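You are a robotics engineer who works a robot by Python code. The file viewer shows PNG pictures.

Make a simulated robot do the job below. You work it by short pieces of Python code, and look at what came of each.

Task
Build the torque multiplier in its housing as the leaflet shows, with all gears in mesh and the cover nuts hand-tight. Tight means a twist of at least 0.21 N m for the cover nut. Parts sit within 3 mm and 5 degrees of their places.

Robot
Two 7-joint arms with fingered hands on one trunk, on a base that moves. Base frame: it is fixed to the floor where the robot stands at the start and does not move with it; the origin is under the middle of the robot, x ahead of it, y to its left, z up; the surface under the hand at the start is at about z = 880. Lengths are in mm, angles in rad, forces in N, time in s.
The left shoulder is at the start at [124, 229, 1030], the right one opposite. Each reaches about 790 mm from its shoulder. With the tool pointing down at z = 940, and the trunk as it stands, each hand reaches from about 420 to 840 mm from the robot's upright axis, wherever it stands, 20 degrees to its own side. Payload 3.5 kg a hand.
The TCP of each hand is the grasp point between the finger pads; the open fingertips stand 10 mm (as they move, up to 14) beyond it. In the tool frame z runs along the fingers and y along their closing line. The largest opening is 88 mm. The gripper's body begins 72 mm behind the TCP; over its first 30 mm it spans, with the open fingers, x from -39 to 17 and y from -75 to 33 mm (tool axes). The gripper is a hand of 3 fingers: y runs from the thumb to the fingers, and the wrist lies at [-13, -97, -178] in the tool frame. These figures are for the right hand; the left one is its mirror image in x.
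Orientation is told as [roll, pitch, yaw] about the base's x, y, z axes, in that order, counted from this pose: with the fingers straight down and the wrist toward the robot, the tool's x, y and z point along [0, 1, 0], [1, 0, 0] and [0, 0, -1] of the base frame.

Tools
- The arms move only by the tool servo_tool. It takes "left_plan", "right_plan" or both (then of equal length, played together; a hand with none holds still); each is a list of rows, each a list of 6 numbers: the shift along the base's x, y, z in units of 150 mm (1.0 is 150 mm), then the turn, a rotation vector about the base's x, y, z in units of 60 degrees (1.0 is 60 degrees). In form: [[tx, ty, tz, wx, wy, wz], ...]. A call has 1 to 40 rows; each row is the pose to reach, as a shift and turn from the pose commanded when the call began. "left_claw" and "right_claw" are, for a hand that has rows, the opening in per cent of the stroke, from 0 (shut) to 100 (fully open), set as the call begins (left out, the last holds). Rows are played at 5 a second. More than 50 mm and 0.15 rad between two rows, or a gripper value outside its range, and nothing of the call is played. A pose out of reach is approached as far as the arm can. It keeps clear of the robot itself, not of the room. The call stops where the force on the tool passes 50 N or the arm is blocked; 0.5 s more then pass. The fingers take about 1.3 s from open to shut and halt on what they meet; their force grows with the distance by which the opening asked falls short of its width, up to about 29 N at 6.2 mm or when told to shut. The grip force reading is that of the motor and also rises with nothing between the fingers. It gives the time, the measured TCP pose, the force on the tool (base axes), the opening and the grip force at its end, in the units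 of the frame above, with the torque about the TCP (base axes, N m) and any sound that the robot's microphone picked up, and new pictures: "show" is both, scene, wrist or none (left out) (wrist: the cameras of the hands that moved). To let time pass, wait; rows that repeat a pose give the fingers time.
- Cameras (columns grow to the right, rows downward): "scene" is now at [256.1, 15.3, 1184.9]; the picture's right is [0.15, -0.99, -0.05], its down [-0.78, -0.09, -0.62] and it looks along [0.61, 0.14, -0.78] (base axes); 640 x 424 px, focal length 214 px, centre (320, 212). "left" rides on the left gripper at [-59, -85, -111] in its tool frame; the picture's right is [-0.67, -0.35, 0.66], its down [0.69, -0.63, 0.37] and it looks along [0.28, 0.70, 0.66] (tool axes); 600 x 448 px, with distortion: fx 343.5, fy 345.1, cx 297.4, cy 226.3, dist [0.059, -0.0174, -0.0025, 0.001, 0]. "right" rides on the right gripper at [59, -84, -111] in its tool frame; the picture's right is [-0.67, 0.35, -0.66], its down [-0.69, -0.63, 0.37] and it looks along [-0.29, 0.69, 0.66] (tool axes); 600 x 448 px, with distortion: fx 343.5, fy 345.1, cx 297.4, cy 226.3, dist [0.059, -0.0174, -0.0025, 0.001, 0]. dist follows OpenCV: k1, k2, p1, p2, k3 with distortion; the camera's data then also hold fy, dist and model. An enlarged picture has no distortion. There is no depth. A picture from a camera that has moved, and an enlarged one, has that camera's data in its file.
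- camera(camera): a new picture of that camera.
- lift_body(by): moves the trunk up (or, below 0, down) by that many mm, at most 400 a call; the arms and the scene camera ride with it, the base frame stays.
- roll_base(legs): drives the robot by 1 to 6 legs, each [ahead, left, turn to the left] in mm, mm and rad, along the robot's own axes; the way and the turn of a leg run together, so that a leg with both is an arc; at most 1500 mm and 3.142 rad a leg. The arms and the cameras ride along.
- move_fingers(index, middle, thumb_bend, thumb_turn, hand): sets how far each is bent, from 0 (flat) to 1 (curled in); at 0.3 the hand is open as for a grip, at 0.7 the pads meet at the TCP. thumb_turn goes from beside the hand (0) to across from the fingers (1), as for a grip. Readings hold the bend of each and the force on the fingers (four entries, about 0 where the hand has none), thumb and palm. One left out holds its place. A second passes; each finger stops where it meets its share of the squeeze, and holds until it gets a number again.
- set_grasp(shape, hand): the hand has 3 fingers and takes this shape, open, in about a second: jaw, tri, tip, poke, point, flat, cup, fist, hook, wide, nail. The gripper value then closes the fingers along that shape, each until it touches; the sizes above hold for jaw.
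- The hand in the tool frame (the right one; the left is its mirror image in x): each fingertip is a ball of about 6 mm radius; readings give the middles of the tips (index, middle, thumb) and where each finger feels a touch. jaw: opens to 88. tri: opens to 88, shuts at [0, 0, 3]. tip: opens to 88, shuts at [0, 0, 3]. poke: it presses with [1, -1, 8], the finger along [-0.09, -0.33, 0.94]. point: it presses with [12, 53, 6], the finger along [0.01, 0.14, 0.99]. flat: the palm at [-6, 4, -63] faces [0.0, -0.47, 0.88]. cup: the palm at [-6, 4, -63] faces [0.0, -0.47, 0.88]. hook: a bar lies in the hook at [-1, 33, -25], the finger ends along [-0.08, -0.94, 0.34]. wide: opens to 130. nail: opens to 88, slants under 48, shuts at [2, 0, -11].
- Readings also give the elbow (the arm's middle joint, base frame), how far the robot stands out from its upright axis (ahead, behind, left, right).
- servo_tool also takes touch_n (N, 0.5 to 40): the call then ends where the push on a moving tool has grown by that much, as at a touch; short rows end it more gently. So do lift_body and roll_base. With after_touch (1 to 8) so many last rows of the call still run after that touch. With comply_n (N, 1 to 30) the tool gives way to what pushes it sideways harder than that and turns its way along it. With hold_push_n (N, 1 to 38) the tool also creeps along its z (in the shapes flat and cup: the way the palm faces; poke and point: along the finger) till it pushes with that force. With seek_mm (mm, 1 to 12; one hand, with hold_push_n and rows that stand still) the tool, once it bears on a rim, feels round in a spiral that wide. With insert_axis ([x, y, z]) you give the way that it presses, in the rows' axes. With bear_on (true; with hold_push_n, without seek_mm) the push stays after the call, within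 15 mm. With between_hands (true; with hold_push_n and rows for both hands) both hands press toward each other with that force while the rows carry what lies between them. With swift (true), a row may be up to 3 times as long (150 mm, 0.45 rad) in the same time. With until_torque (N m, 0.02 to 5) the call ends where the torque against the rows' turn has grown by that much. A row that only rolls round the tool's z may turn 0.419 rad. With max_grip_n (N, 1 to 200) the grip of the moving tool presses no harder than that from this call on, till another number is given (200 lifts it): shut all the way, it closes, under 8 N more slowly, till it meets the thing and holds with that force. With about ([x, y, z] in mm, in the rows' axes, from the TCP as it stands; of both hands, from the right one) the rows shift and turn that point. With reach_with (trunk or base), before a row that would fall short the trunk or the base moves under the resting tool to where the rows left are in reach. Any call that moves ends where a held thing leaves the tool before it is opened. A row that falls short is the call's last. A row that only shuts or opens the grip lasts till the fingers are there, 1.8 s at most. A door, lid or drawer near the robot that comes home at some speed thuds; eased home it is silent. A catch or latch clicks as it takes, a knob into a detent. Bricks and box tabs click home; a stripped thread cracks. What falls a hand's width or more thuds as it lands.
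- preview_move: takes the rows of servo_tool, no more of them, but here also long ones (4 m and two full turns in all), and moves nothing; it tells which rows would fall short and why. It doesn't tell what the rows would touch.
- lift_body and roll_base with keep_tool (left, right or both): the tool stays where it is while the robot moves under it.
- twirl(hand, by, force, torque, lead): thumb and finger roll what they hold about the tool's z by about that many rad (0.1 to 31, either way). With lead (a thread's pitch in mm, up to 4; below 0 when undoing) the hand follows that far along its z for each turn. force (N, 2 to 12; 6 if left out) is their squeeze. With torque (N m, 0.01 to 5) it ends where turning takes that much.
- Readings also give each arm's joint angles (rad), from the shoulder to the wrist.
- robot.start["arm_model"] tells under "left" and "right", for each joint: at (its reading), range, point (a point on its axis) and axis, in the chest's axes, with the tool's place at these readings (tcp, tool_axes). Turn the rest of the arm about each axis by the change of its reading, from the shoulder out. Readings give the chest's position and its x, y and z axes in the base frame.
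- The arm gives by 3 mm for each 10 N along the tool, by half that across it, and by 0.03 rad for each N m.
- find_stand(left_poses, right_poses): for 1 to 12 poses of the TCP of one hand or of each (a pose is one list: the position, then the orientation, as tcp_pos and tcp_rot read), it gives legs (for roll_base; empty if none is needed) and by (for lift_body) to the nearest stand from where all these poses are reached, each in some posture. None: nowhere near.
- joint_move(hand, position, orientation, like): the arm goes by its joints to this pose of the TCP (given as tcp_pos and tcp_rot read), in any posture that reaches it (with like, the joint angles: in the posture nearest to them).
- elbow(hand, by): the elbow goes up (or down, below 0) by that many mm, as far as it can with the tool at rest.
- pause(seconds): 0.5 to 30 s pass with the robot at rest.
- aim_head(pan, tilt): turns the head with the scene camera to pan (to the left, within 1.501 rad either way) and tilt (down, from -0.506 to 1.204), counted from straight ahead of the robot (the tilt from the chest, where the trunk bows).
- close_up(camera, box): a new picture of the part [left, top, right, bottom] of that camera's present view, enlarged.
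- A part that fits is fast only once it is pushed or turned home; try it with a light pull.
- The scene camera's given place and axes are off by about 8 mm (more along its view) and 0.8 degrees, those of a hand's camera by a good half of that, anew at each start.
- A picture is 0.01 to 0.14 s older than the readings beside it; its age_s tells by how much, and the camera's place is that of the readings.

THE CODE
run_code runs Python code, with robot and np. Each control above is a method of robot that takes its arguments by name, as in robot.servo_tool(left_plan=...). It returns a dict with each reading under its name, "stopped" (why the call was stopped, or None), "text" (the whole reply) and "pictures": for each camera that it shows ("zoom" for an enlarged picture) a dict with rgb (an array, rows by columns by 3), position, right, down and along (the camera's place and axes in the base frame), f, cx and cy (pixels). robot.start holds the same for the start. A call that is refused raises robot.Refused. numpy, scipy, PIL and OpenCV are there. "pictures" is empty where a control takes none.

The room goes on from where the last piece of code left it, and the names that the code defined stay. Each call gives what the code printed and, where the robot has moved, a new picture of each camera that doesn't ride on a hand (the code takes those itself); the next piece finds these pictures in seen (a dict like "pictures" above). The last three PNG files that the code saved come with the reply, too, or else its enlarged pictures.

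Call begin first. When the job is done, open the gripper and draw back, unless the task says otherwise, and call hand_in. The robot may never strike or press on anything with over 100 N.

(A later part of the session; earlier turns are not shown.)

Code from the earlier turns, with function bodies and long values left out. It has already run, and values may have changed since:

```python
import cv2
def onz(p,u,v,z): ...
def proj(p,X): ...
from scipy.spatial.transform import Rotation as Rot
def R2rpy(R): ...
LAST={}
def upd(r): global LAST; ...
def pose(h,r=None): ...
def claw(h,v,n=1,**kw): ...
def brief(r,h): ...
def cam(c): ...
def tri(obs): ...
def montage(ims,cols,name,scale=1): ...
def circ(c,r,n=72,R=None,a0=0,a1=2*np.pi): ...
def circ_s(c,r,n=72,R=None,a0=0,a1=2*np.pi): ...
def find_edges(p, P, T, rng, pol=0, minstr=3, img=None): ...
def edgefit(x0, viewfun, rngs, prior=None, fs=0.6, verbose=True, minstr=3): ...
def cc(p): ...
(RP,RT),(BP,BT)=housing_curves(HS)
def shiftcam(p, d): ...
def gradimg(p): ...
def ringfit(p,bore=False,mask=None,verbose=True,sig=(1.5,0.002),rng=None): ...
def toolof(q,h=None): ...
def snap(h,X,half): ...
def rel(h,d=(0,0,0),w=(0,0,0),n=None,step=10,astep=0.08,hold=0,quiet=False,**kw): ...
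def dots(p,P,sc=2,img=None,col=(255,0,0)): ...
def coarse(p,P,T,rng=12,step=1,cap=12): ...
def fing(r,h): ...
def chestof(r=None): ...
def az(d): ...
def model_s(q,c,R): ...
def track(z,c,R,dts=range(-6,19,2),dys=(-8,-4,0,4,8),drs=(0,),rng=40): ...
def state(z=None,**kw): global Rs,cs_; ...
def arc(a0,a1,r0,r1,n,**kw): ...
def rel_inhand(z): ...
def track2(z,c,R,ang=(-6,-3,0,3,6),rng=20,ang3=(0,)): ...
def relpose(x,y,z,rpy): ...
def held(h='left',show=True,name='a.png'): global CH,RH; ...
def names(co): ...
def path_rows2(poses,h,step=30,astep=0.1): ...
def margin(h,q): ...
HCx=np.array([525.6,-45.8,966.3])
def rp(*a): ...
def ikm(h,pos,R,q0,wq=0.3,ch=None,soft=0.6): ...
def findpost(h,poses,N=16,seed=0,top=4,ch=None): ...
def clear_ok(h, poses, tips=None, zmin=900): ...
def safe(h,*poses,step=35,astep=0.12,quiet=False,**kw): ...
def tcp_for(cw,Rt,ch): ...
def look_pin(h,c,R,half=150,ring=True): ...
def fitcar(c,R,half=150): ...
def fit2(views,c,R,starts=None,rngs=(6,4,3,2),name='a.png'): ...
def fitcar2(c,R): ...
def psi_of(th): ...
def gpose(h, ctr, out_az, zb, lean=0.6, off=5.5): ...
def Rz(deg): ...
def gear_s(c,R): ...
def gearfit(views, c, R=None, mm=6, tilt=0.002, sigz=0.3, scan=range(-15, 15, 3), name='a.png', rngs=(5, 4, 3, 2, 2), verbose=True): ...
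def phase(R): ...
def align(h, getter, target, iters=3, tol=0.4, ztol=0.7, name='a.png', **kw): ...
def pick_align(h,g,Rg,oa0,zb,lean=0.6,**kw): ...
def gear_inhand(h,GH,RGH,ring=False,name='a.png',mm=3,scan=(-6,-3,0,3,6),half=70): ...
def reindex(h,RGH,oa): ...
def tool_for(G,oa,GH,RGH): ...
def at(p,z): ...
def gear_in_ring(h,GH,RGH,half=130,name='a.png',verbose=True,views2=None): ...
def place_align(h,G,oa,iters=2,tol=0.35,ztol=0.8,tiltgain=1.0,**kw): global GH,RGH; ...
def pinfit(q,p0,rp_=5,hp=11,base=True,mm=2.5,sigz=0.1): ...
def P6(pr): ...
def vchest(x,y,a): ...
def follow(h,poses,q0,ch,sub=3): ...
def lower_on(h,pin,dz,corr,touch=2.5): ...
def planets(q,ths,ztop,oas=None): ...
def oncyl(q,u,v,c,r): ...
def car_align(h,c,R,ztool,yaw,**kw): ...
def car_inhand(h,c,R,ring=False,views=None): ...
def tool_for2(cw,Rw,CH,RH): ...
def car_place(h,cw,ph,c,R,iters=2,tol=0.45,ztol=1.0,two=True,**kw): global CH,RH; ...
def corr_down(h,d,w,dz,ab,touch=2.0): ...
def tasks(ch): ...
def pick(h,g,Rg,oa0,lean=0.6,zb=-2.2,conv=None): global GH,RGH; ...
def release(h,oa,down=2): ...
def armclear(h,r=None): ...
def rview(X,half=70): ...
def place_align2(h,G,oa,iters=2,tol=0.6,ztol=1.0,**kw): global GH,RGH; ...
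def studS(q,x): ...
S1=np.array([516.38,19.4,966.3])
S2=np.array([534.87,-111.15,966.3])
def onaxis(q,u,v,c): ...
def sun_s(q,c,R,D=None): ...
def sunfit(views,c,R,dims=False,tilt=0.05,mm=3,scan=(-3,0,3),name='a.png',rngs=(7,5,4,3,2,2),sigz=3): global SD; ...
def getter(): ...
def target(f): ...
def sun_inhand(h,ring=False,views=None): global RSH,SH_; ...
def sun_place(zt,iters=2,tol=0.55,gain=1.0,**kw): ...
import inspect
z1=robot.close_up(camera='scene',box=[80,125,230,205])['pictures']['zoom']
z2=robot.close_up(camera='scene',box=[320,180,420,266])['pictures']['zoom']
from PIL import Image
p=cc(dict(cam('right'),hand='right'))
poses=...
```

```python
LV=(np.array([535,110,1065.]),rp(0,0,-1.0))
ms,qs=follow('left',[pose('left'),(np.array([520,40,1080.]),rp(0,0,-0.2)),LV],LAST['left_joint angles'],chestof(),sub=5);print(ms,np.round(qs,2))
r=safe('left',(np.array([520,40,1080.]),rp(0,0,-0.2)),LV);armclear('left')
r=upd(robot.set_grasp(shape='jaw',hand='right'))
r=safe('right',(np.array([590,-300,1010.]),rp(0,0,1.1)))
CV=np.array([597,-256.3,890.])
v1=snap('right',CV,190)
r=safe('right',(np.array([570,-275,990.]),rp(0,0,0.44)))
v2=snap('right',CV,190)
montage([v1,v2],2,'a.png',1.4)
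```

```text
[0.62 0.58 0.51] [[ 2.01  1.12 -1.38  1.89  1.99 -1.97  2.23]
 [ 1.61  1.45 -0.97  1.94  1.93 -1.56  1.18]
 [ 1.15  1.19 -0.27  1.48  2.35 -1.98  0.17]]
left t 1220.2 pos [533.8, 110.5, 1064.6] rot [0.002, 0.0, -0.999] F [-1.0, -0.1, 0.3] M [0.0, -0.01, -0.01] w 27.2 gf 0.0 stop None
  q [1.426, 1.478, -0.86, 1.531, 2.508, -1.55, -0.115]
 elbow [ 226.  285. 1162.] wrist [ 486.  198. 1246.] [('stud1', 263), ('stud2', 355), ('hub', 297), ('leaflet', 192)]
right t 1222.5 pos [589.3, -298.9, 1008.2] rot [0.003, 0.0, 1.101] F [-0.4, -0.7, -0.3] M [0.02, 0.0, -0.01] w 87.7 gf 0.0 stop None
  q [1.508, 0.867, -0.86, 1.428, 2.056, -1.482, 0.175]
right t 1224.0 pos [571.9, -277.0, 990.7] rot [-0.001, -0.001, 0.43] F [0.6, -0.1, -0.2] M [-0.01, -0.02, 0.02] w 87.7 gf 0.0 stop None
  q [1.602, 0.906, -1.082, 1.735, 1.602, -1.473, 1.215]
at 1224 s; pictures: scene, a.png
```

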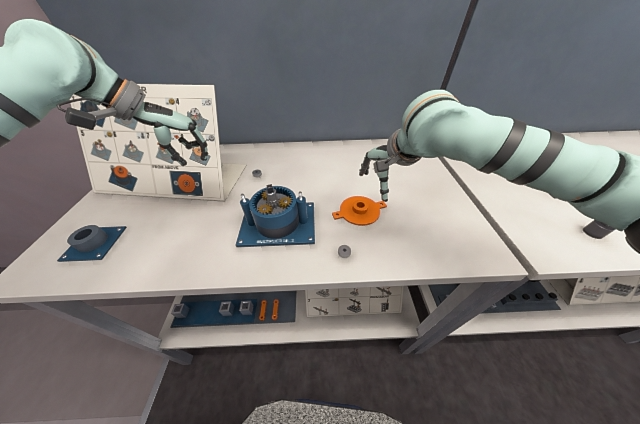

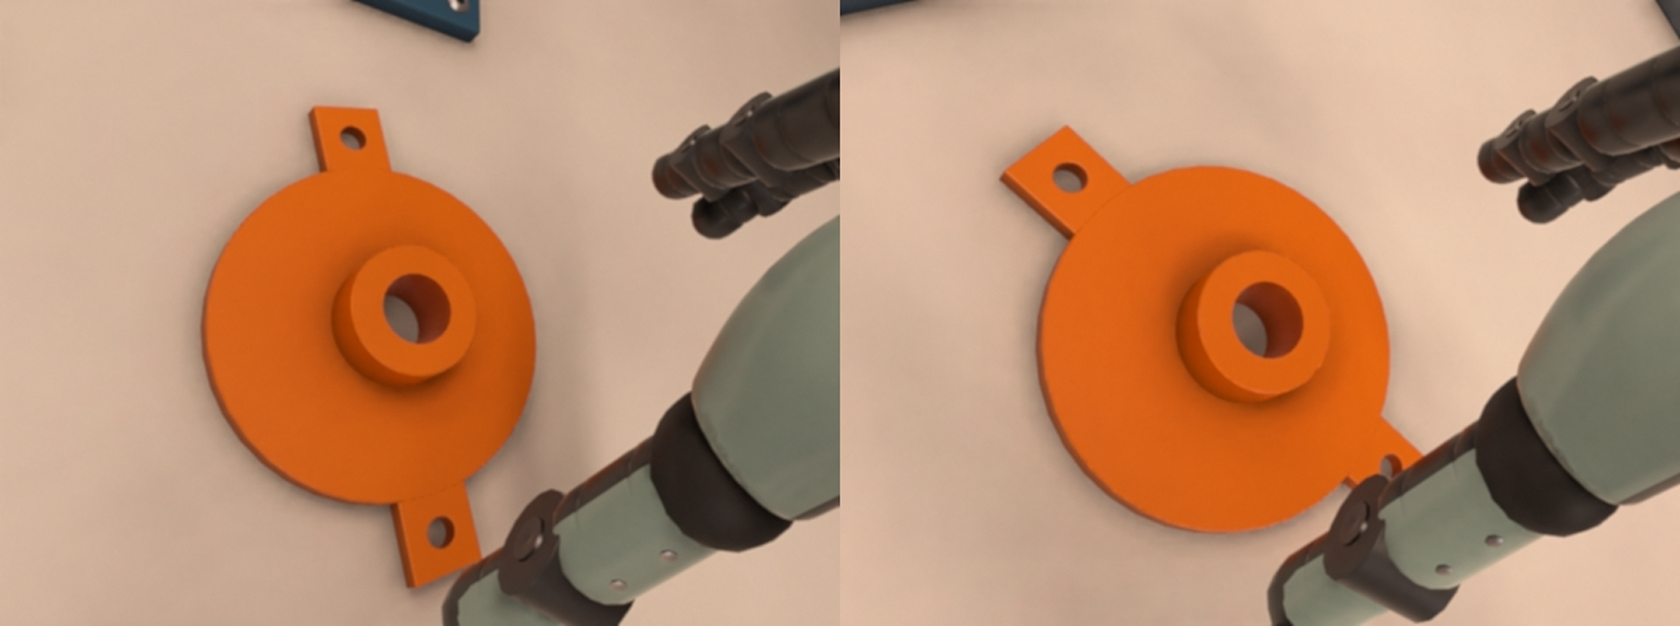

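```python
def U(u,v,sc=1.4,off=0): return ((u-off+0.5)/sc-0.5,(v+0.5)/sc-0.5)
h1=onz(v1,*U(353,138),885);h2=onz(v1,*U(441,532),885);print(h1,h2,np.linalg.norm(h1-h2),(h1+h2)/2,np.degrees(np.arctan2(*(h1-h2)[1::-1])))
print(tri([(v1,*U(353,138)),(v2,*U(1070,177,off=840))]),tri([(v1,*U(417,308)),(v2,*U(1267,319,off=840))]))
c=(h1+h2)/2
print('ear corners',[ (onz(v1,*U(*a),885)-c) for a in [(314,107),(378,109),(414,587)]])
print('disc',[np.linalg.norm((onz(v1,*U(*a),885)-c)[:2]) for a in [(536,350),(460,210),(270,196)]])
print(onaxis(v1,*U(417,308),c))
```

```text
[ 567.4  -197.05  885.  ] [ 619.46 -320.04  885.  ] 133.55849794345525 [ 593.43 -258.55  885.  ] 112.94054663942319
(array([ 566.66, -199.02,  888.23]), [0.21, 0.21]) (array([ 592.29, -259.42,  903.74]), [0.04, 0.04])
ear corners [array([-40.98,  67.55,   0.  ]), array([-19.7 ,  77.11,   0.  ]), array([ 19.56, -76.93,   0.  ])]
disc [np.float64(55.5168079358707), np.float64(51.88541497732305), np.float64(55.62214629879075)]
[ 593.32 -258.44  901.44]
at 1224 s; pictures: none, as the robot has not moved
```

```python
# cover frame: origin on axis at the underside, x along the ears.  D=[R disc, thickness, r hub, hub top, r bore, r hole, ear half width, ear end]
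CD=np.array([54.5,6,21,21,11.5,4.5,11.5,78.])
def cover_local(camloc,D,D0=None):
    # camloc: camera in the cover's frame; sample choice is made with D0 so that the number stays fixed
    D0=D if D0 is None else D0
    Rd,t,rh,H,rb,ro,w,e=D;P=[];T=[];lab=[]
    def add(p,tt,l): P.append(np.atleast_2d(p));T.append(np.atleast_2d(tt));lab.extend([l]*len(np.atleast_2d(p)))
    a=np.linspace(0,2*np.pi,60,endpoint=False);a=a[abs(np.sin(a))>0.3]
    n=np.stack([np.cos(a),np.sin(a),0*a],1);tt=np.stack([-np.sin(a),np.cos(a),0*a],1)
    face=((camloc-n*D0[0])*n).sum(1)>0
    add(n*Rd+np.outer(np.where(face,0,t),[0,0,1]),tt,0)
    p,q=circ_s([0,0,H],rb,24);add(p,q,1)
    p,q=circ_s([0,0,H],rh,30);add(p,q,2)
    for s in (1,-1):
        p,q=circ_s([s*66,0,t],ro,16);add(p,q,3)
        for sy in (1,-1):
            z=0 if sy*camloc[1]>D0[6] else t
            xs=np.linspace(58,e-2,5);add(np.stack([s*xs,0*xs+sy*w,0*xs+z],1),np.tile([1,0,0.],(5,1)),4)
        z=0 if s*camloc[0]>D0[7] else t
        ys=np.linspace(-w+2,w-2,6);add(np.stack([0*ys+s*e,ys,0*ys+z],1),np.tile([0,1,0.],(6,1)),4)
    return np.vstack(P),np.vstack(T),np.array(lab)
def orange_near(v,P,rad=5):
    im=v['rgb'].astype(float);m=((im[...,0]>1.55*im[...,1])&(im[...,0]>2.6*im[...,2])&(im[...,0]>45)).astype(np.uint8)
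    m=cv2.dilate(m,np.ones((2*rad+1,2*rad+1),np.uint8));uv=np.round(proj(v,P)).astype(int);Hh,W=m.shape
    ok=(uv[:,0]>=0)&(uv[:,0]<W)&(uv[:,1]>=0)&(uv[:,1]<Hh)
    return ok&(m[np.clip(uv[:,1],0,Hh-1),np.clip(uv[:,0],0,W-1)]>0)
def coverfit(views,c,R,dims=False,tilt=0.05,sigz=3,rngs=(8,5,4,3,2,2),name='a.png',mm=3,slack=0.0):
    global CD
    c=np.array(c,float);q=views[0]
    if mm:
        P,T,l=cover_local(R.T@(q['position']-c),CD);gradimg(q)
        d,sc=coarse(q,c+P@R.T,T@R.T,rng=int(mm*q['f']/((c-q['position'])@q['along']))+1,step=1,cap=10);c1=c+d
        if sigz<1: c1=q['position']+(c1-q['position'])*(c[2]-q['position'][2])/(c1[2]-q['position'][2])
    else: c1=c
    cl=[R.T@(v['position']-c1) for v in views];D0=CD.copy();nv=len(views)
    L0=[cover_local(k,CD) for k in cl];ms=[orange_near(v,c1+L[0]@R.T) for v,L in zip(views,L0)]
    def RR(x): return Rot.from_rotvec(x[3:6]).as_matrix()@R
    def vf(x):
        L=[cover_local(k,x[6:14],D0) for k in cl] if dims else L0;out=[]
        for i,(v,(P,T,l),m) in enumerate(zip(views,L,ms)):
            o=x[14+3*(i-1):17+3*(i-1)] if (slack and i) else 0
            out.append((v,x[:3]+o+P@RR(x).T,T@RR(x).T,0,m))
        return out
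    x0=np.r_[c1,0,0,0,CD,np.zeros(3*(nv-1))]
    pr=lambda x:np.r_[x[3:5]/tilt,(x[2]-c[2])/sigz,(x[6:14]-D0)/(3 if dims else 0.01),x[14:]/(slack or 0.01)]
    x,s=edgefit(x0,vf,rngs,pr,minstr=1.5,verbose=True)
    if name: montage([dots(a[0],a[1][a[4]],1.4) for a in vf(x)],2,name)
    if dims: CD=x[6:14].copy();print('dims',CD,'slack',x[14:])
    return x[:3],RR(x)
cv0,Rcv=coverfit([v1,v2],[593,-259,880],Rz(113),dims=True,tilt=0.003,sigz=0.9,slack=0.5)
print(cv0,phase(Rcv),Rcv[:,2])
cv0,Rcv=coverfit([v1,v2],cv0,Rcv,dims=True,tilt=0.003,sigz=0.9,slack=0.5)
print(cv0,phase(Rcv),Rcv[:,2])
```

```text
n 328 median px 0.23 inl 0.96
dims [54.71  6.15 21.   22.46 11.19  4.41 11.06 77.78] slack [ 0.24 -0.17 -0.12]
[ 592.35 -259.45  881.16] 112.79851068154626 [0. 0. 1.]
n 328 median px 0.23 inl 0.96
dims [54.71  6.06 21.   22.36 11.19  4.41 11.07 77.76] slack [ 0.23 -0.15 -0.13]
[ 592.31 -259.48  881.32] 112.80455212001156 [0. 0. 1.]
at 1224 s; pictures: a.png
```

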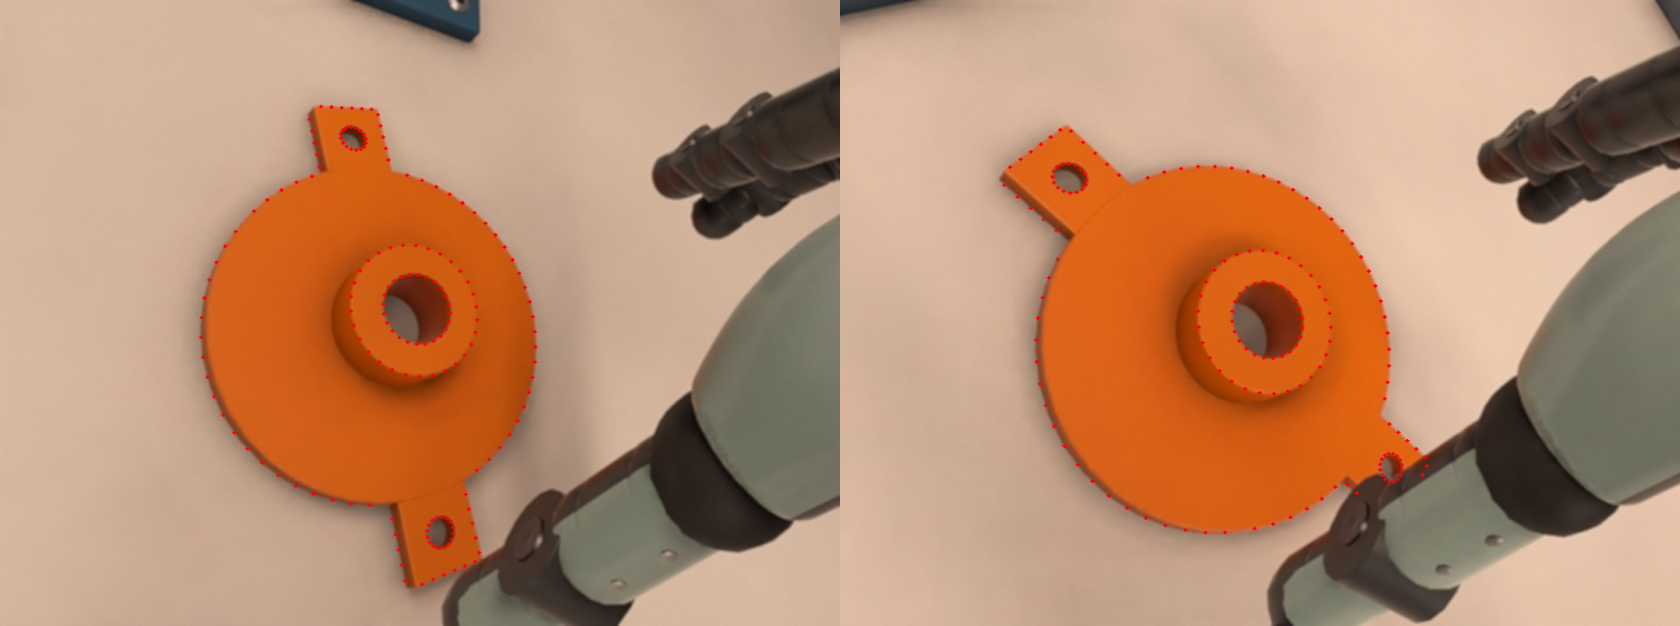

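```python
Rg=rp(0,0,np.radians(112.8-90))
r=claw('right',68,n=3)
r=safe('right',(at(cv0,0)*[1,1,0]+[0,0,925]+Rg@np.array([1.5,0,0]),Rg));fing(r,'right')
def cover_get(h='right',half=230,tilt=0.01,sigz=1.5):
    global cv0,Rcv
    z=snap(h,cv0+[0,0,8],half);cv0,Rcv=coverfit([z],cv0,Rcv,tilt=tilt,sigz=sigz);t,Rt=toolof(z['full'])
    print('cover',cv0,'phase %.2f'%phase(Rcv),'n%',(Rcv[:2,2]*100).round(1),'in tool',Rt.T@(cv0-t))
    return (cv0,Rcv),t,Rt
_=cover_get()
```

```text
right t 1226.6 pos [591.9, -257.5, 926.3] rot [-0.006, -0.001, 0.403] F [0.2, 0.2, 0.4] M [0.0, -0.01, 0.02] w 60.2 gf 0.1 stop None
  q [1.515, 0.787, -1.131, 1.634, 1.422, -1.386, 1.222]
  tips [[4.4, 35.0, 3.2], [-9.0, 35.0, 2.3], [-0.2, -35.9, 2.8]] ff [0.0, 0.1, 0.0, 0.1, 0.1, 0.0] touch None
n 142 median px 0.26 inl 0.96
cover [ 593.59 -260.54  880.62] phase 112.91 n% [0.2 0. ] in tool [-2.26  1.56 46.21]
at 1227 s; pictures: scene, a.png
```

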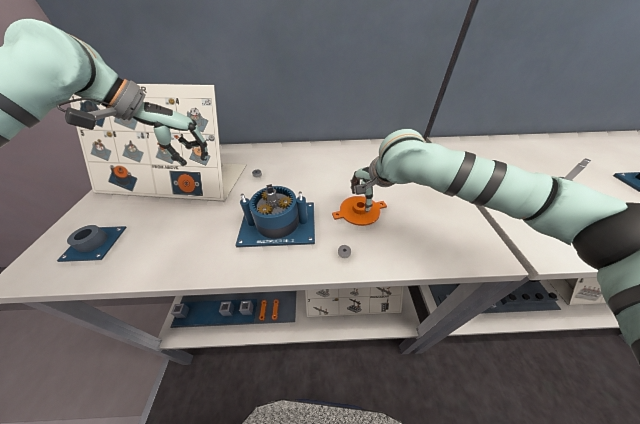

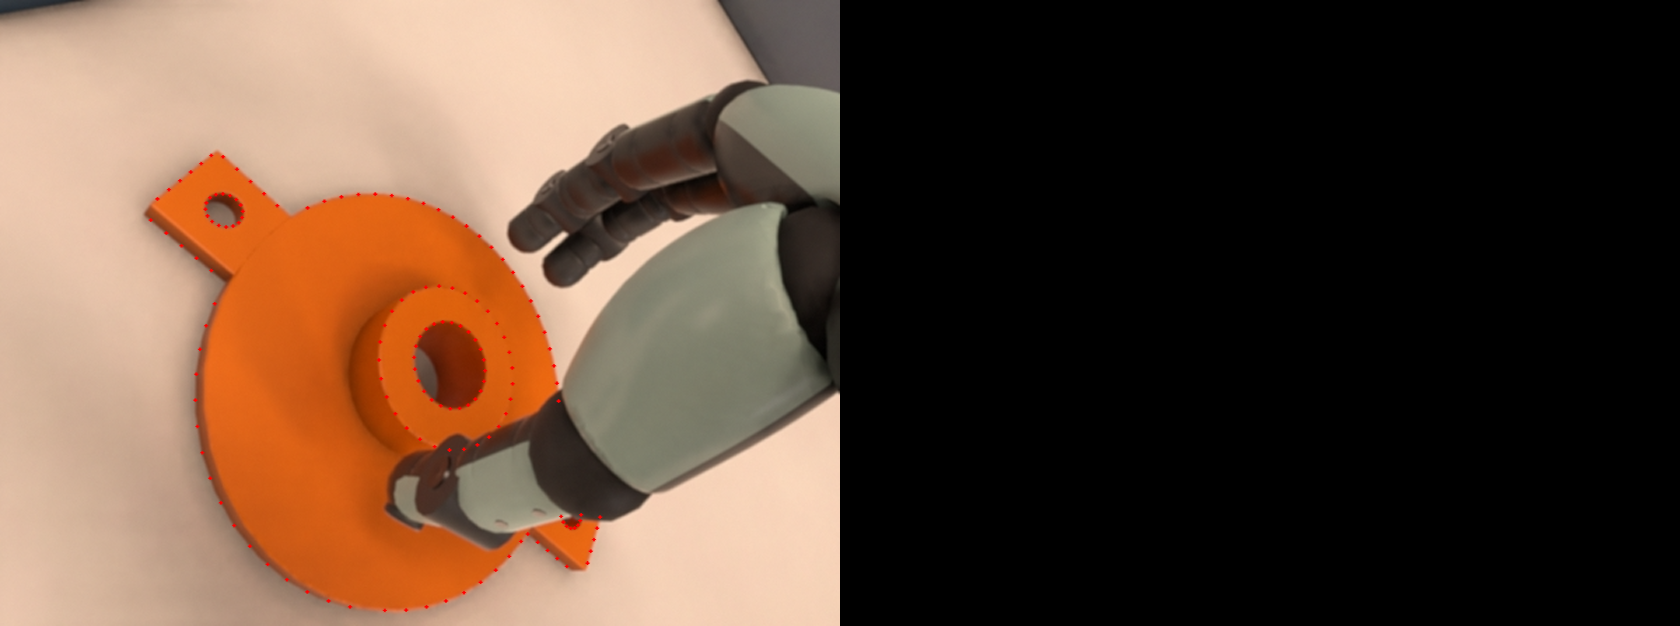

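```python
(c_,R_),t,Rt=cover_get()
CHt=np.array([-1.3,-0.4,17.8])
tp=cv0-Rg@CHt;d=tp-t;print(d)
r=rel('right',d,Rot.from_matrix(Rg@Rt.T).as_rotvec(),n=8,hold=1,touch_n=3);fing(r,'right')
_=cover_get(half=260)
```

```text
n 139 median px 0.24 inl 0.96
cover [ 593.61 -260.54  880.61] phase 112.93 n% [ 0.2 -0. ] in tool [-2.26  1.57 46.22]
[  2.24  -0.29 -28.42]
right t 1229.0 pos [594.0, -259.5, 895.1] rot [0.0, -0.001, 0.396] F [-0.9, 0.7, 2.1] M [-0.01, -0.05, 0.0] w 60.2 gf 0.0 stop None
  tips [[4.4, 35.0, 3.2], [-9.0, 35.0, 2.3], [-0.2, -35.9, 2.8]] ff [0.1, 1.3, 0.0, 0.0, 0.0, 0.0] touch [None, [-6.9, 35.9, 9.4], None]
n 137 median px 0.27 inl 0.98
cover [ 591.49 -259.94  880.42] phase 112.93 n% [0.2 0. ] in tool [-1.53 -0.46 16.41]
at 1229 s; pictures: scene, a.png
```

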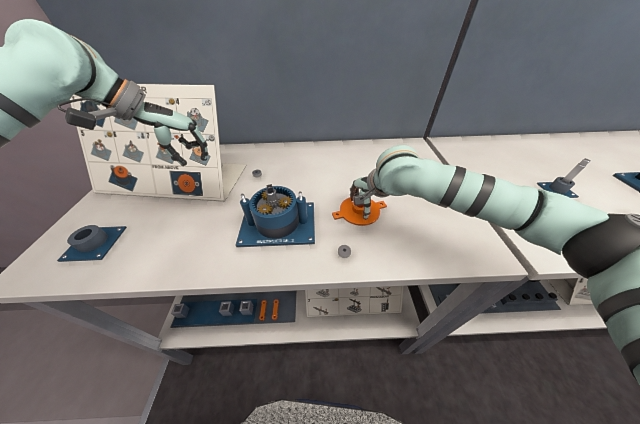

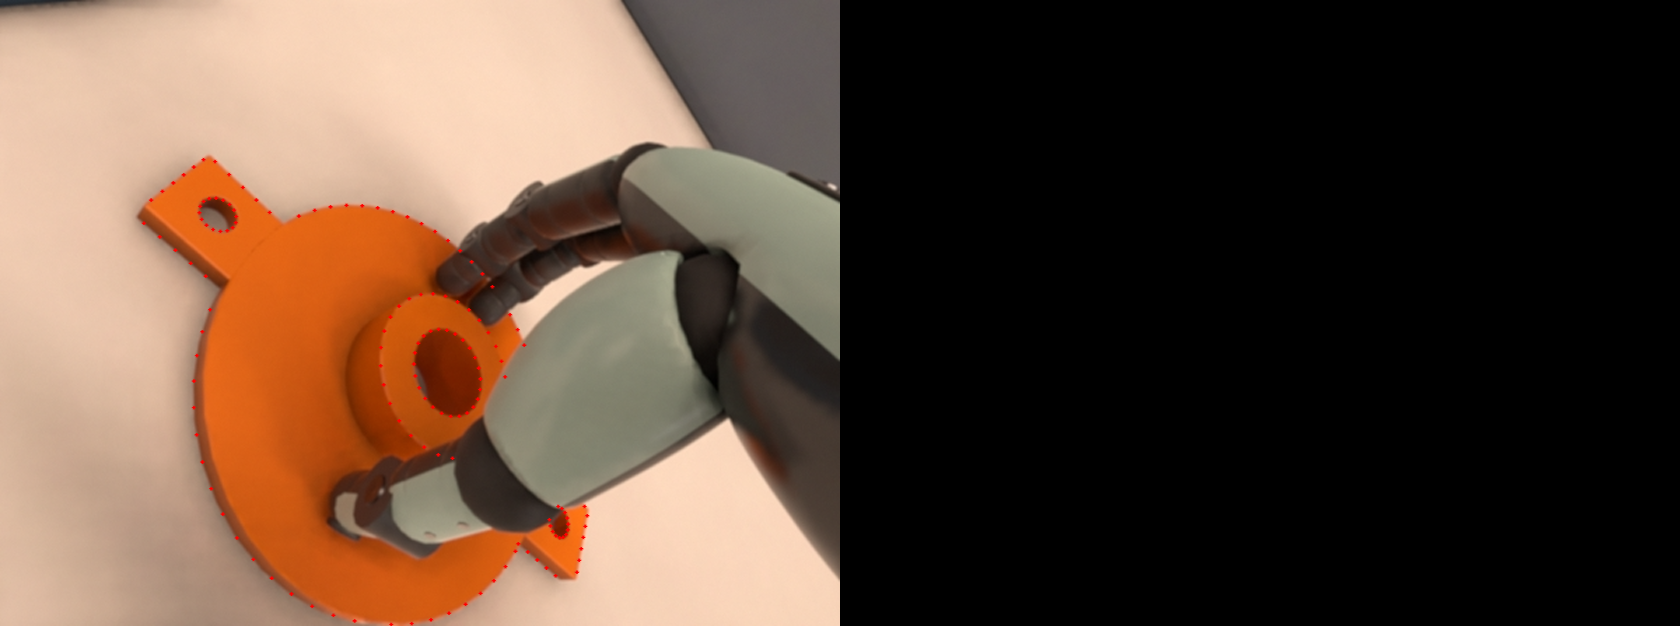

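```python
r=rel('right',[0,0,1.5],n=1,hold=1);fing(r,'right')
_=cover_get(half=260)
r=claw('right',50,n=3,max_grip_n=14)
r=claw('right',0,n=8,max_grip_n=14);brief(r,'right');fing(r,'right')
_=cover_get(half=260)
```

```text
right t 1229.4 pos [594.3, -259.6, 895.3] rot [0.002, 0.001, 0.396] F [-0.8, -0.1, -0.1] M [0.0, -0.01, -0.01] w 60.6 gf 0.1 stop None
  tips [[4.4, 35.0, 3.2], [-9.3, 36.0, 3.0], [-0.2, -35.9, 2.8]] ff [0.0, 0.0, 0.0, 0.0, 0.1, 0.0] touch None
n 139 median px 0.23 inl 0.98
cover [ 593.26 -260.55  881.15] phase 112.88 n% [-0.   0.2] in tool [-1.36 -0.67 16.6 ]
right t 1233.2 pos [594.1, -258.9, 897.5] rot [0.002, -0.001, 0.396] F [-0.4, 0.1, -0.2] M [0.0, -0.04, -0.05] w 33.8 gf 14.4 stop None
  tips [[4.6, 22.4, 3.2], [-9.2, 23.1, 2.9], [0.4, -24.3, 2.7]] ff [8.2, 5.2, 0.0, 0.0, 13.0, 0.0] touch [[4.5, 20.2, 2.9], [-8.1, 20.3, 3.2], [0.1, -21.5, 2.4]]
n 133 median px 0.24 inl 0.98
cover [ 594.13 -260.53  881.16] phase 113.41 n% [0.  0.1] in tool [-1.56 -0.17 16.93]
at 1233 s; pictures: scene, a.png
```

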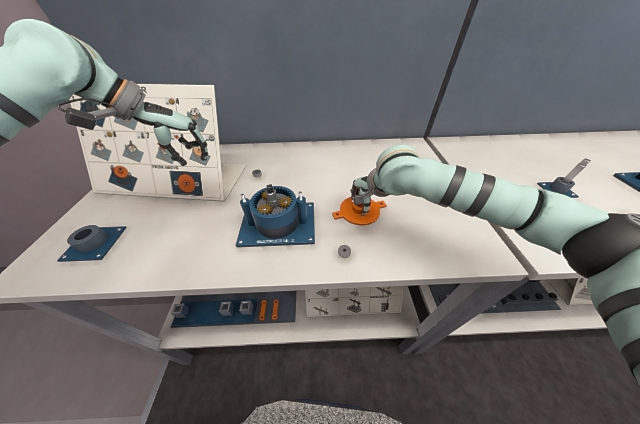

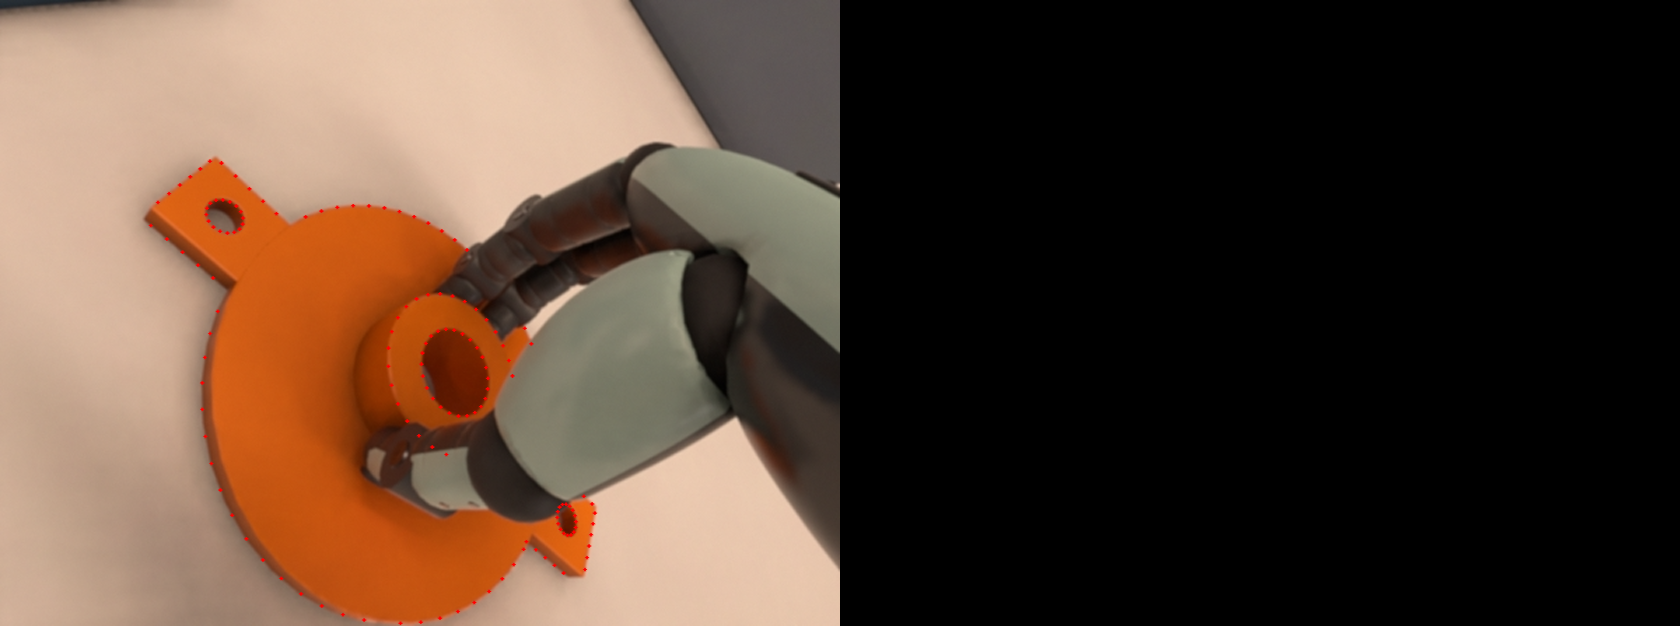

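```python
t,Rt=toolof(cc(dict(cam('right'),hand='right')))
CVH,RCVH=Rt.T@(cv0-t),Rt.T@Rcv
def cover_inhand(ring=False,views=None,half=260,tilt=0.05):
    global CVH,RCVH
    t,Rt=pose('right');z=snap('right',t+Rt@CVH+[0,0,6],half)
    t,Rt=toolof(z['full'])
    c,R=coverfit([z],t+Rt@CVH,Rt@RCVH,tilt=tilt,sigz=3)
    CVH,RCVH=Rt.T@(c-t),Rt.T@R
    print('t',LAST['clock'],'cover',c,'phase %.2f'%phase(R),'n%',(R[:2,2]*100).round(1),'in tool',CVH,'tilt in tool%',(RCVH[:2,2]*100).round(1))
    return c,R,z
r=rel('right',[0,0,12],n=4,hold=2);fing(r,'right')
_=cover_inhand()
r=upd(robot.pause(seconds=1.5));brief(r,'right');fing(r,'right')
_=cover_inhand()
```

```text
right t 1234.6 pos [594.1, -257.6, 910.7] rot [0.002, 0.001, 0.396] F [0.8, 0.9, -1.9] M [-0.03, -0.01, 0.02] w 33.8 gf 13.9 stop None
  tips [[4.1, 22.0, 3.5], [-9.2, 23.1, 2.9], [0.4, -24.3, 2.7]] ff [8.2, 5.3, 0.0, 0.1, 12.8, 0.0] touch [[4.2, 20.4, 2.6], [-8.0, 19.7, 3.5], [0.4, -21.0, 3.2]]
n 133 median px 0.28 inl 0.96
t 1234.6 cover [ 593.23 -258.95  892.98] phase 113.51 n% [ 0.9 -0.5] in tool [-1.45 -0.28 17.  ] tilt in tool% [-0.8  0.6]
right t 1236.1 pos [594.1, -257.6, 910.6] rot [0.002, 0.001, 0.396] F [-0.2, -0.2, -2.3] M [0.01, 0.0, 0.03] w 33.8 gf 14.9 stop None
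  tips [[4.1, 22.0, 3.5], [-9.2, 23.1, 2.9], [0.4, -24.3, 2.7]] ff [8.2, 5.1, 0.0, 0.0, 12.8, 0.0] touch [[3.9, 19.6, 2.7], [-7.7, 19.4, 2.5], [-0.2, -20.8, 2.4]]
n 133 median px 0.25 inl 0.97
t 1236.1 cover [ 593.13 -258.91  892.94] phase 113.52 n% [ 0.9 -0.4] in tool [-1.43 -0.28 17.04] tilt in tool% [-0.7  0.7]
at 1236 s; pictures: scene, a.png
```

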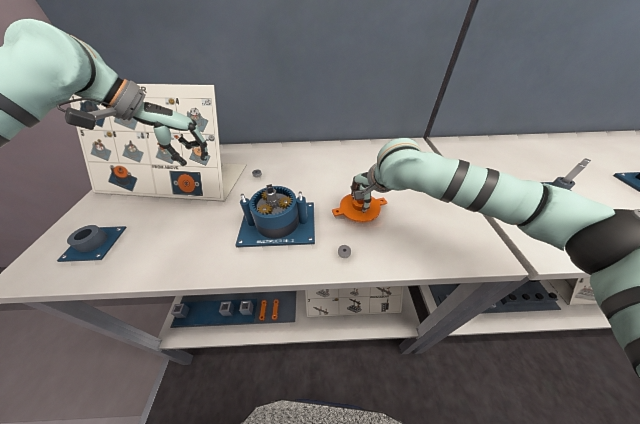

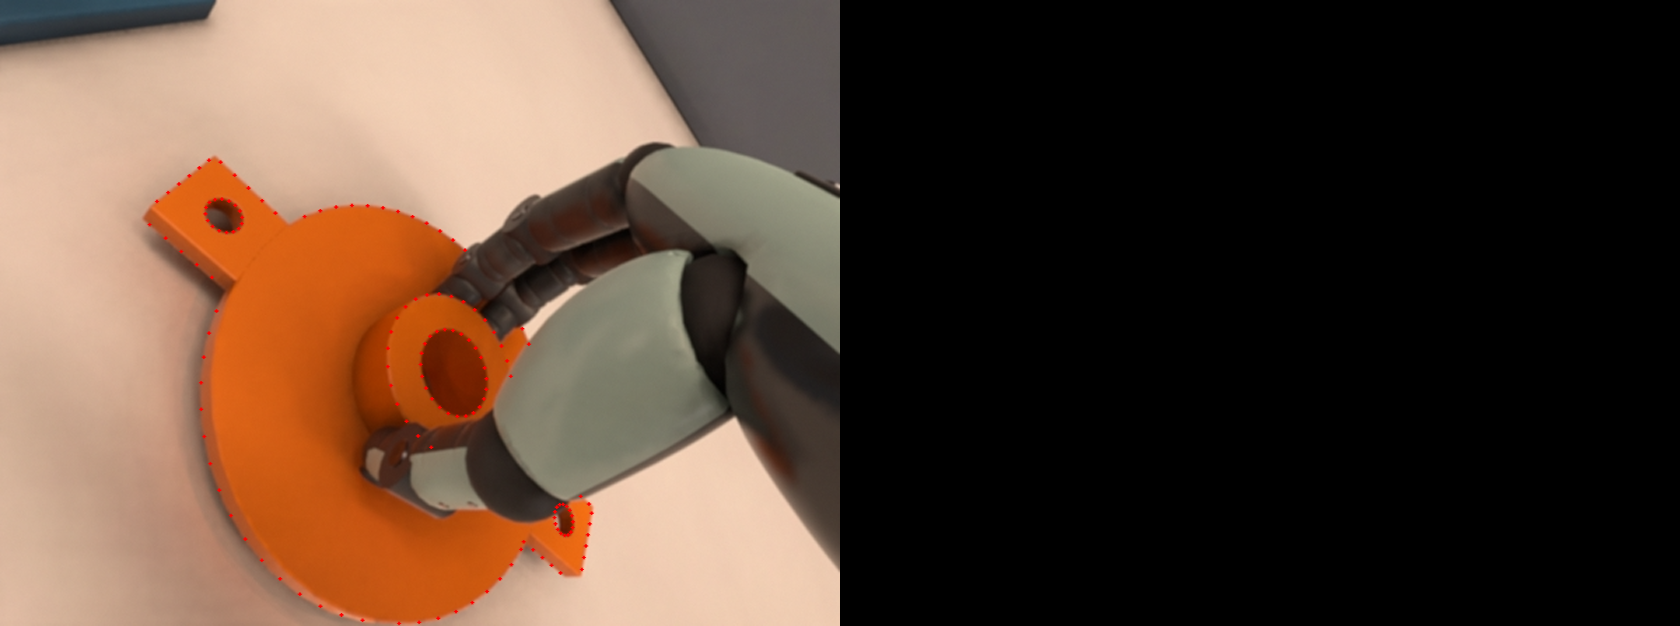

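```python
PHC=98.06
def cover_tool(z): return tool_for2(at(HCx,z),Rz(PHC),CVH,RCVH)
t,Rt=pose('right')
r=rel('right',[0,0,1052-t[2]],n=10,hold=0);fing(r,'right')
tp,Rp=cover_tool(1035);print(tp,R2rpy(Rp))
r=safe('right',(tp,Rp),step=18,astep=0.05);fing(r,'right');armclear('right')
tp,Rp=cover_tool(1025)
r=safe('right',(tp,Rp),step=5);fing(r,'right')
c_,R_,z_=cover_inhand()
zl=snap('left',at(HCx,995),170)
montage([dots(z_,RP,1.4),dots(zl,RP,1.4)],2,'a.png')
```

```text
right t 1238.5 pos [593.9, -258.1, 1051.0] rot [0.002, 0.001, 0.396] F [0.3, 0.3, -3.1] M [0.02, 0.0, 0.0] w 33.9 gf 14.1 stop None
  tips [[4.1, 22.0, 3.5], [-9.2, 23.1, 2.9], [0.4, -24.3, 2.7]] ff [8.1, 5.3, 0.0, 0.0, 12.8, 0.0] touch [[3.9, 20.0, 3.1], [-8.2, 19.5, 3.2], [0.1, -21.5, 2.6]]
[ 525.57  -44.24 1052.03] [-0.01 -0.01  0.13]
right t 1241.5 pos [527.9, -43.6, 1051.2] rot [-0.004, -0.014, 0.128] F [-0.3, 0.7, -2.5] M [0.01, -0.01, 0.01] w 33.9 gf 13.7 stop None
  q [2.07, 0.225, -1.258, 1.192, 1.731, -1.777, 1.854]
  tips [[4.1, 22.0, 3.5], [-9.2, 23.1, 2.9], [0.4, -24.3, 2.7]] ff [8.1, 5.1, 0.0, 0.0, 12.7, 0.0] touch [[3.7, 19.9, 3.2], [-8.2, 20.5, 3.0], [-0.4, -21.4, 3.2]]
 elbow [ 357. -345. 1201.] wrist [ 426.  -68. 1231.] [('stud1', 224), ('stud2', 220), ('hub', 200), ('leaflet', 303)]
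right t 1242.1 pos [523.7, -43.2, 1042.3] rot [-0.006, -0.004, 0.131] F [-0.1, 0.6, -1.9] M [0.0, -0.03, -0.01] w 33.9 gf 14.2 stop None
  q [2.056, 0.227, -1.267, 1.215, 1.728, -1.773, 1.869]
  tips [[4.1, 22.0, 3.5], [-9.2, 23.1, 2.9], [0.4, -24.3, 2.7]] ff [8.1, 5.2, 0.0, 0.0, 12.7, 0.0] touch [[4.1, 19.9, 3.5], [-8.1, 19.9, 2.2], [0.3, -20.9, 3.7]]
n 137 median px 0.30 inl 0.93
t 1242.1 cover [ 522.34  -46.09 1024.93] phase 98.94 n% [ 0.3 -0.4] in tool [-1.48 -0.4  17.2 ] tilt in tool% [-1.1  0.5]
at 1242 s; pictures: scene, a.png
```

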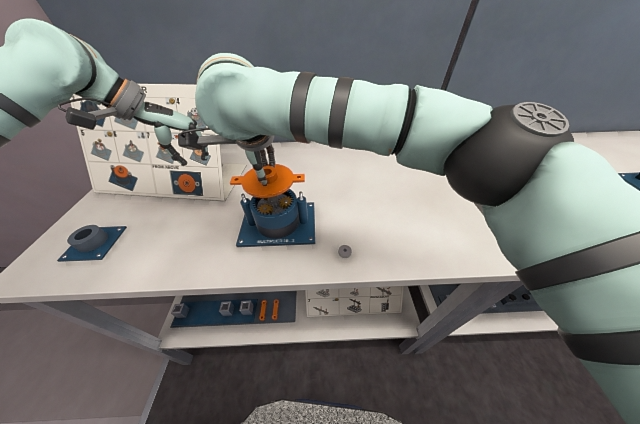

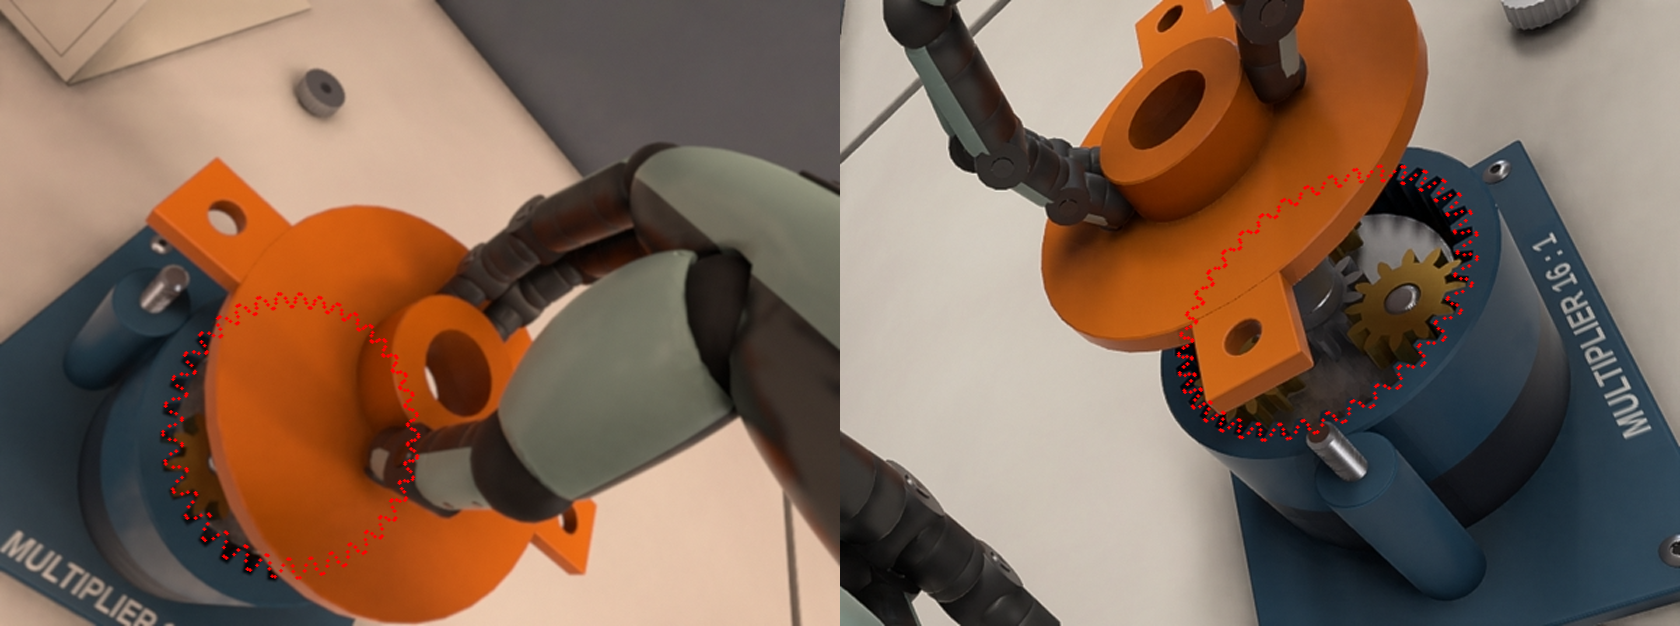

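```python
def hidden_by_cover(campos,P,c,R,marg=1.5):
    o=R.T@(campos-c);Q=(P-c)@R;hid=np.zeros(len(P),bool)
    for z,rr,ears in ((0,CD[0],True),(CD[1]/2,CD[0],True),(CD[1],CD[0],True),(CD[3]/2+3,CD[2],False),(CD[3],CD[2],False)):
        s=(z-o[2])/(Q[:,2]-o[2]);X=o+(Q-o)*s[:,None];m=np.hypot(X[:,0],X[:,1])<rr+marg
        if ears: m|=(abs(X[:,0])<CD[7]+marg)&(abs(X[:,1])<CD[6]+marg)
        hid|=m&(s<1.001)
    return hid
def inview(v,P,b=6):
    uv=proj(v,P);Hh,W=v['rgb'].shape[:2];return (uv[:,0]>b)&(uv[:,0]<W-b)&(uv[:,1]>b)&(uv[:,1]<Hh-b)
zr=snap('right',at(HCx,975)+[-25,10,0],200)
zl=snap('left',at(HCx,995),200)
qs_=[]
for v in (zr,zl):
    q,x=ringfit(v,mask=lambda P:~hidden_by_cover(v['position'],P,c_,R_,4),rng=14);qs_.append(q)
qr,ql=qs_
def overlay(q):
    P=[RP]+[studS(q,[S[0],S[1],966.3,21.9,4,2.8,11.4])[0] for S in (S1,S2)]+[circ(HCx,54.5,60)]
    P=np.vstack(P);return dots(q,P[~hidden_by_cover(q['position'],P,c_,R_)],1.6)
montage([overlay(qr),overlay(ql)],2,'a.png')
print(S1,S2)
```

```text
n 57 median px 0.17 inl 1.00
 ring shift [1.06 0.45 0.32] turn deg [ 0.03 -0.03 -0.06]
n 153 median px 0.13 inl 0.97
 ring shift [-0.65  0.51 -0.83] turn deg [ 0.07 -0.03 -0.05]
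[516.38  19.4  966.3 ] [ 534.87 -111.15  966.3 ]
at 1242 s; pictures: a.png
```

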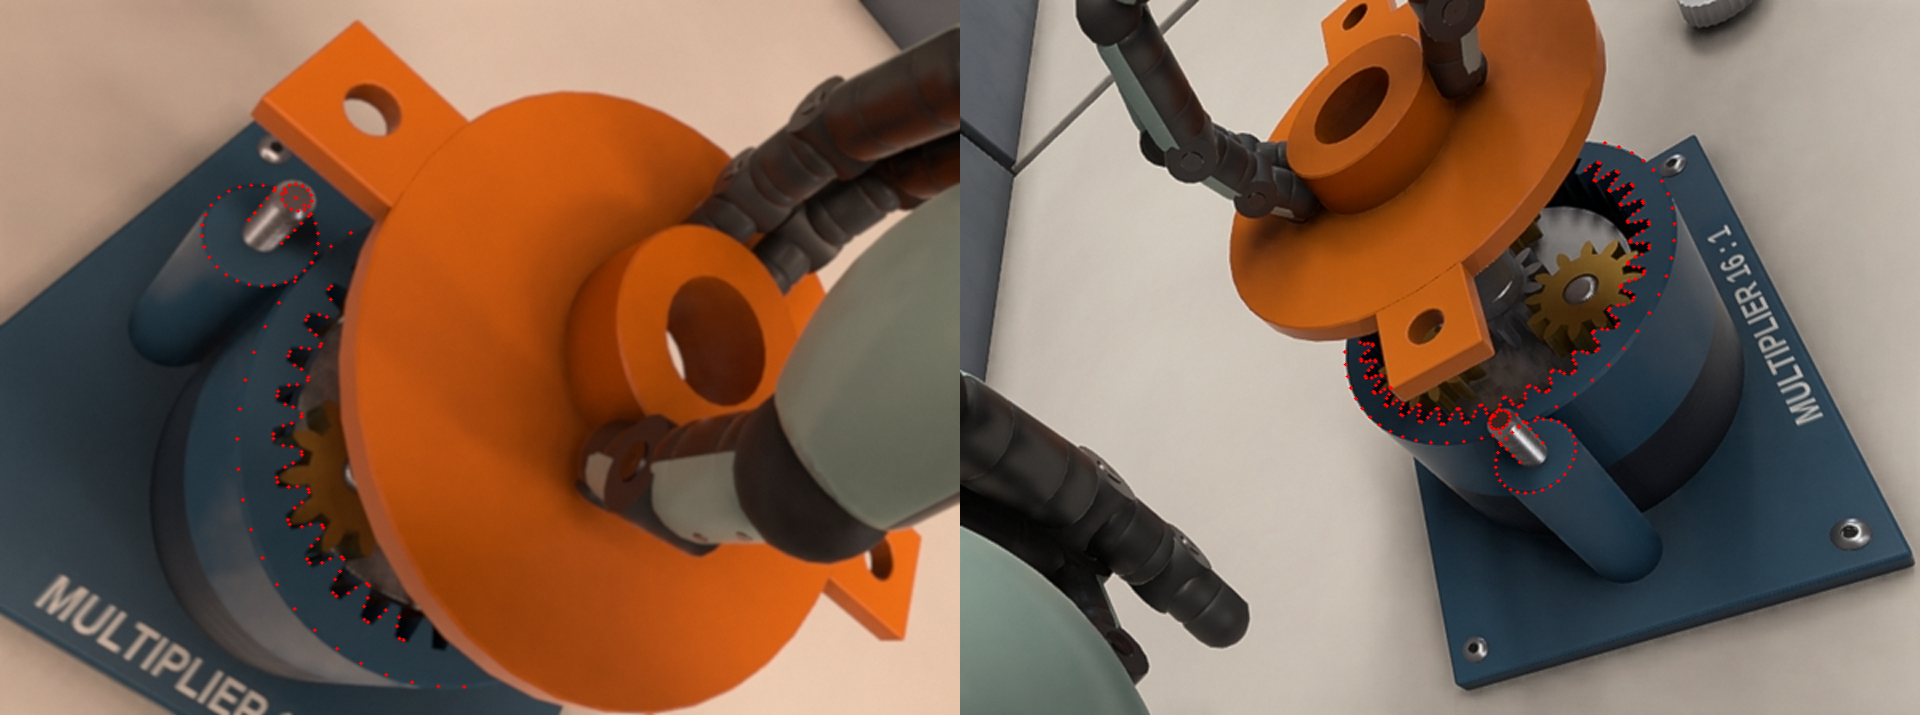

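```python
def auto_edges(q,zp,keep,thr=(30,70),nmax=300):
    g=cv2.GaussianBlur(cv2.cvtColor(q['rgb'],cv2.COLOR_RGB2GRAY),(0,0),0.8);E=cv2.Canny(g,*thr)
    gx=cv2.Sobel(g.astype(np.float32),cv2.CV_32F,1,0);gy=cv2.Sobel(g.astype(np.float32),cv2.CV_32F,0,1)
    vs,us=np.nonzero(E);P=np.array([onz(q,u,v,zp) for u,v in zip(us,vs)]);m=keep(P);us,vs,P=us[m],vs[m],P[m]
    if len(P)>nmax: i=np.random.RandomState(0).choice(len(P),nmax,replace=False);us,vs,P=us[i],vs[i],P[i]
    n=np.stack([gx[vs,us],gy[vs,us]],1);n/=np.linalg.norm(n,axis=1)[:,None]
    T=np.array([onz(q,u-nn[1],v+nn[0],zp) for u,v,nn in zip(us,vs,n)])-P;T/=np.linalg.norm(T,axis=1)[:,None]
    e,nn,ok=find_edges(q,P,T,1.5,1,3);P=np.array([onz(q,u,v,zp) for u,v in e])
    return P[ok],T[ok]
hx,hy=az(8.06),az(98.06)
def textzone(P): d=P-HCx;return (d@hx<-57)&(d@hx>-72)&(abs(d@hy)<52)
print((onz(ql,(1800-960)/1.6,420/1.6,888)-HCx)@np.c_[hx,hy],(onz(ql,(1712-960)/1.6,232/1.6,888)-HCx)@np.c_[hx,hy])
zt=snap('left',HCx+hx*-63+[0,0,-78],70);zt=dict(shiftcam(zt,x))
for zp in (884,885,886,887,888,889,890):
    P,T=auto_edges(ql,zp,textzone);m=inview(qr,P);e,n,ok=find_edges(qr,P[m],T[m],3,1,3)
    print(zp,len(P),ok.sum(),np.median(abs(((proj(qr,P[m])-e)*n).sum(1)[ok])))
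```

```text
[-60.11  41.38] [-61.04 -46.03]
884 300 131 0.926377304905254
885 300 109 1.0668483257949422
886 300 117 1.4437400473610196
887 300 88 0.7372844995942875
888 300 149 1.3652364133484782
889 300 192 1.6491866821646917
890 300 200 0.609386992158919
at 1242 s; pictures: 2009_zoom.png
```

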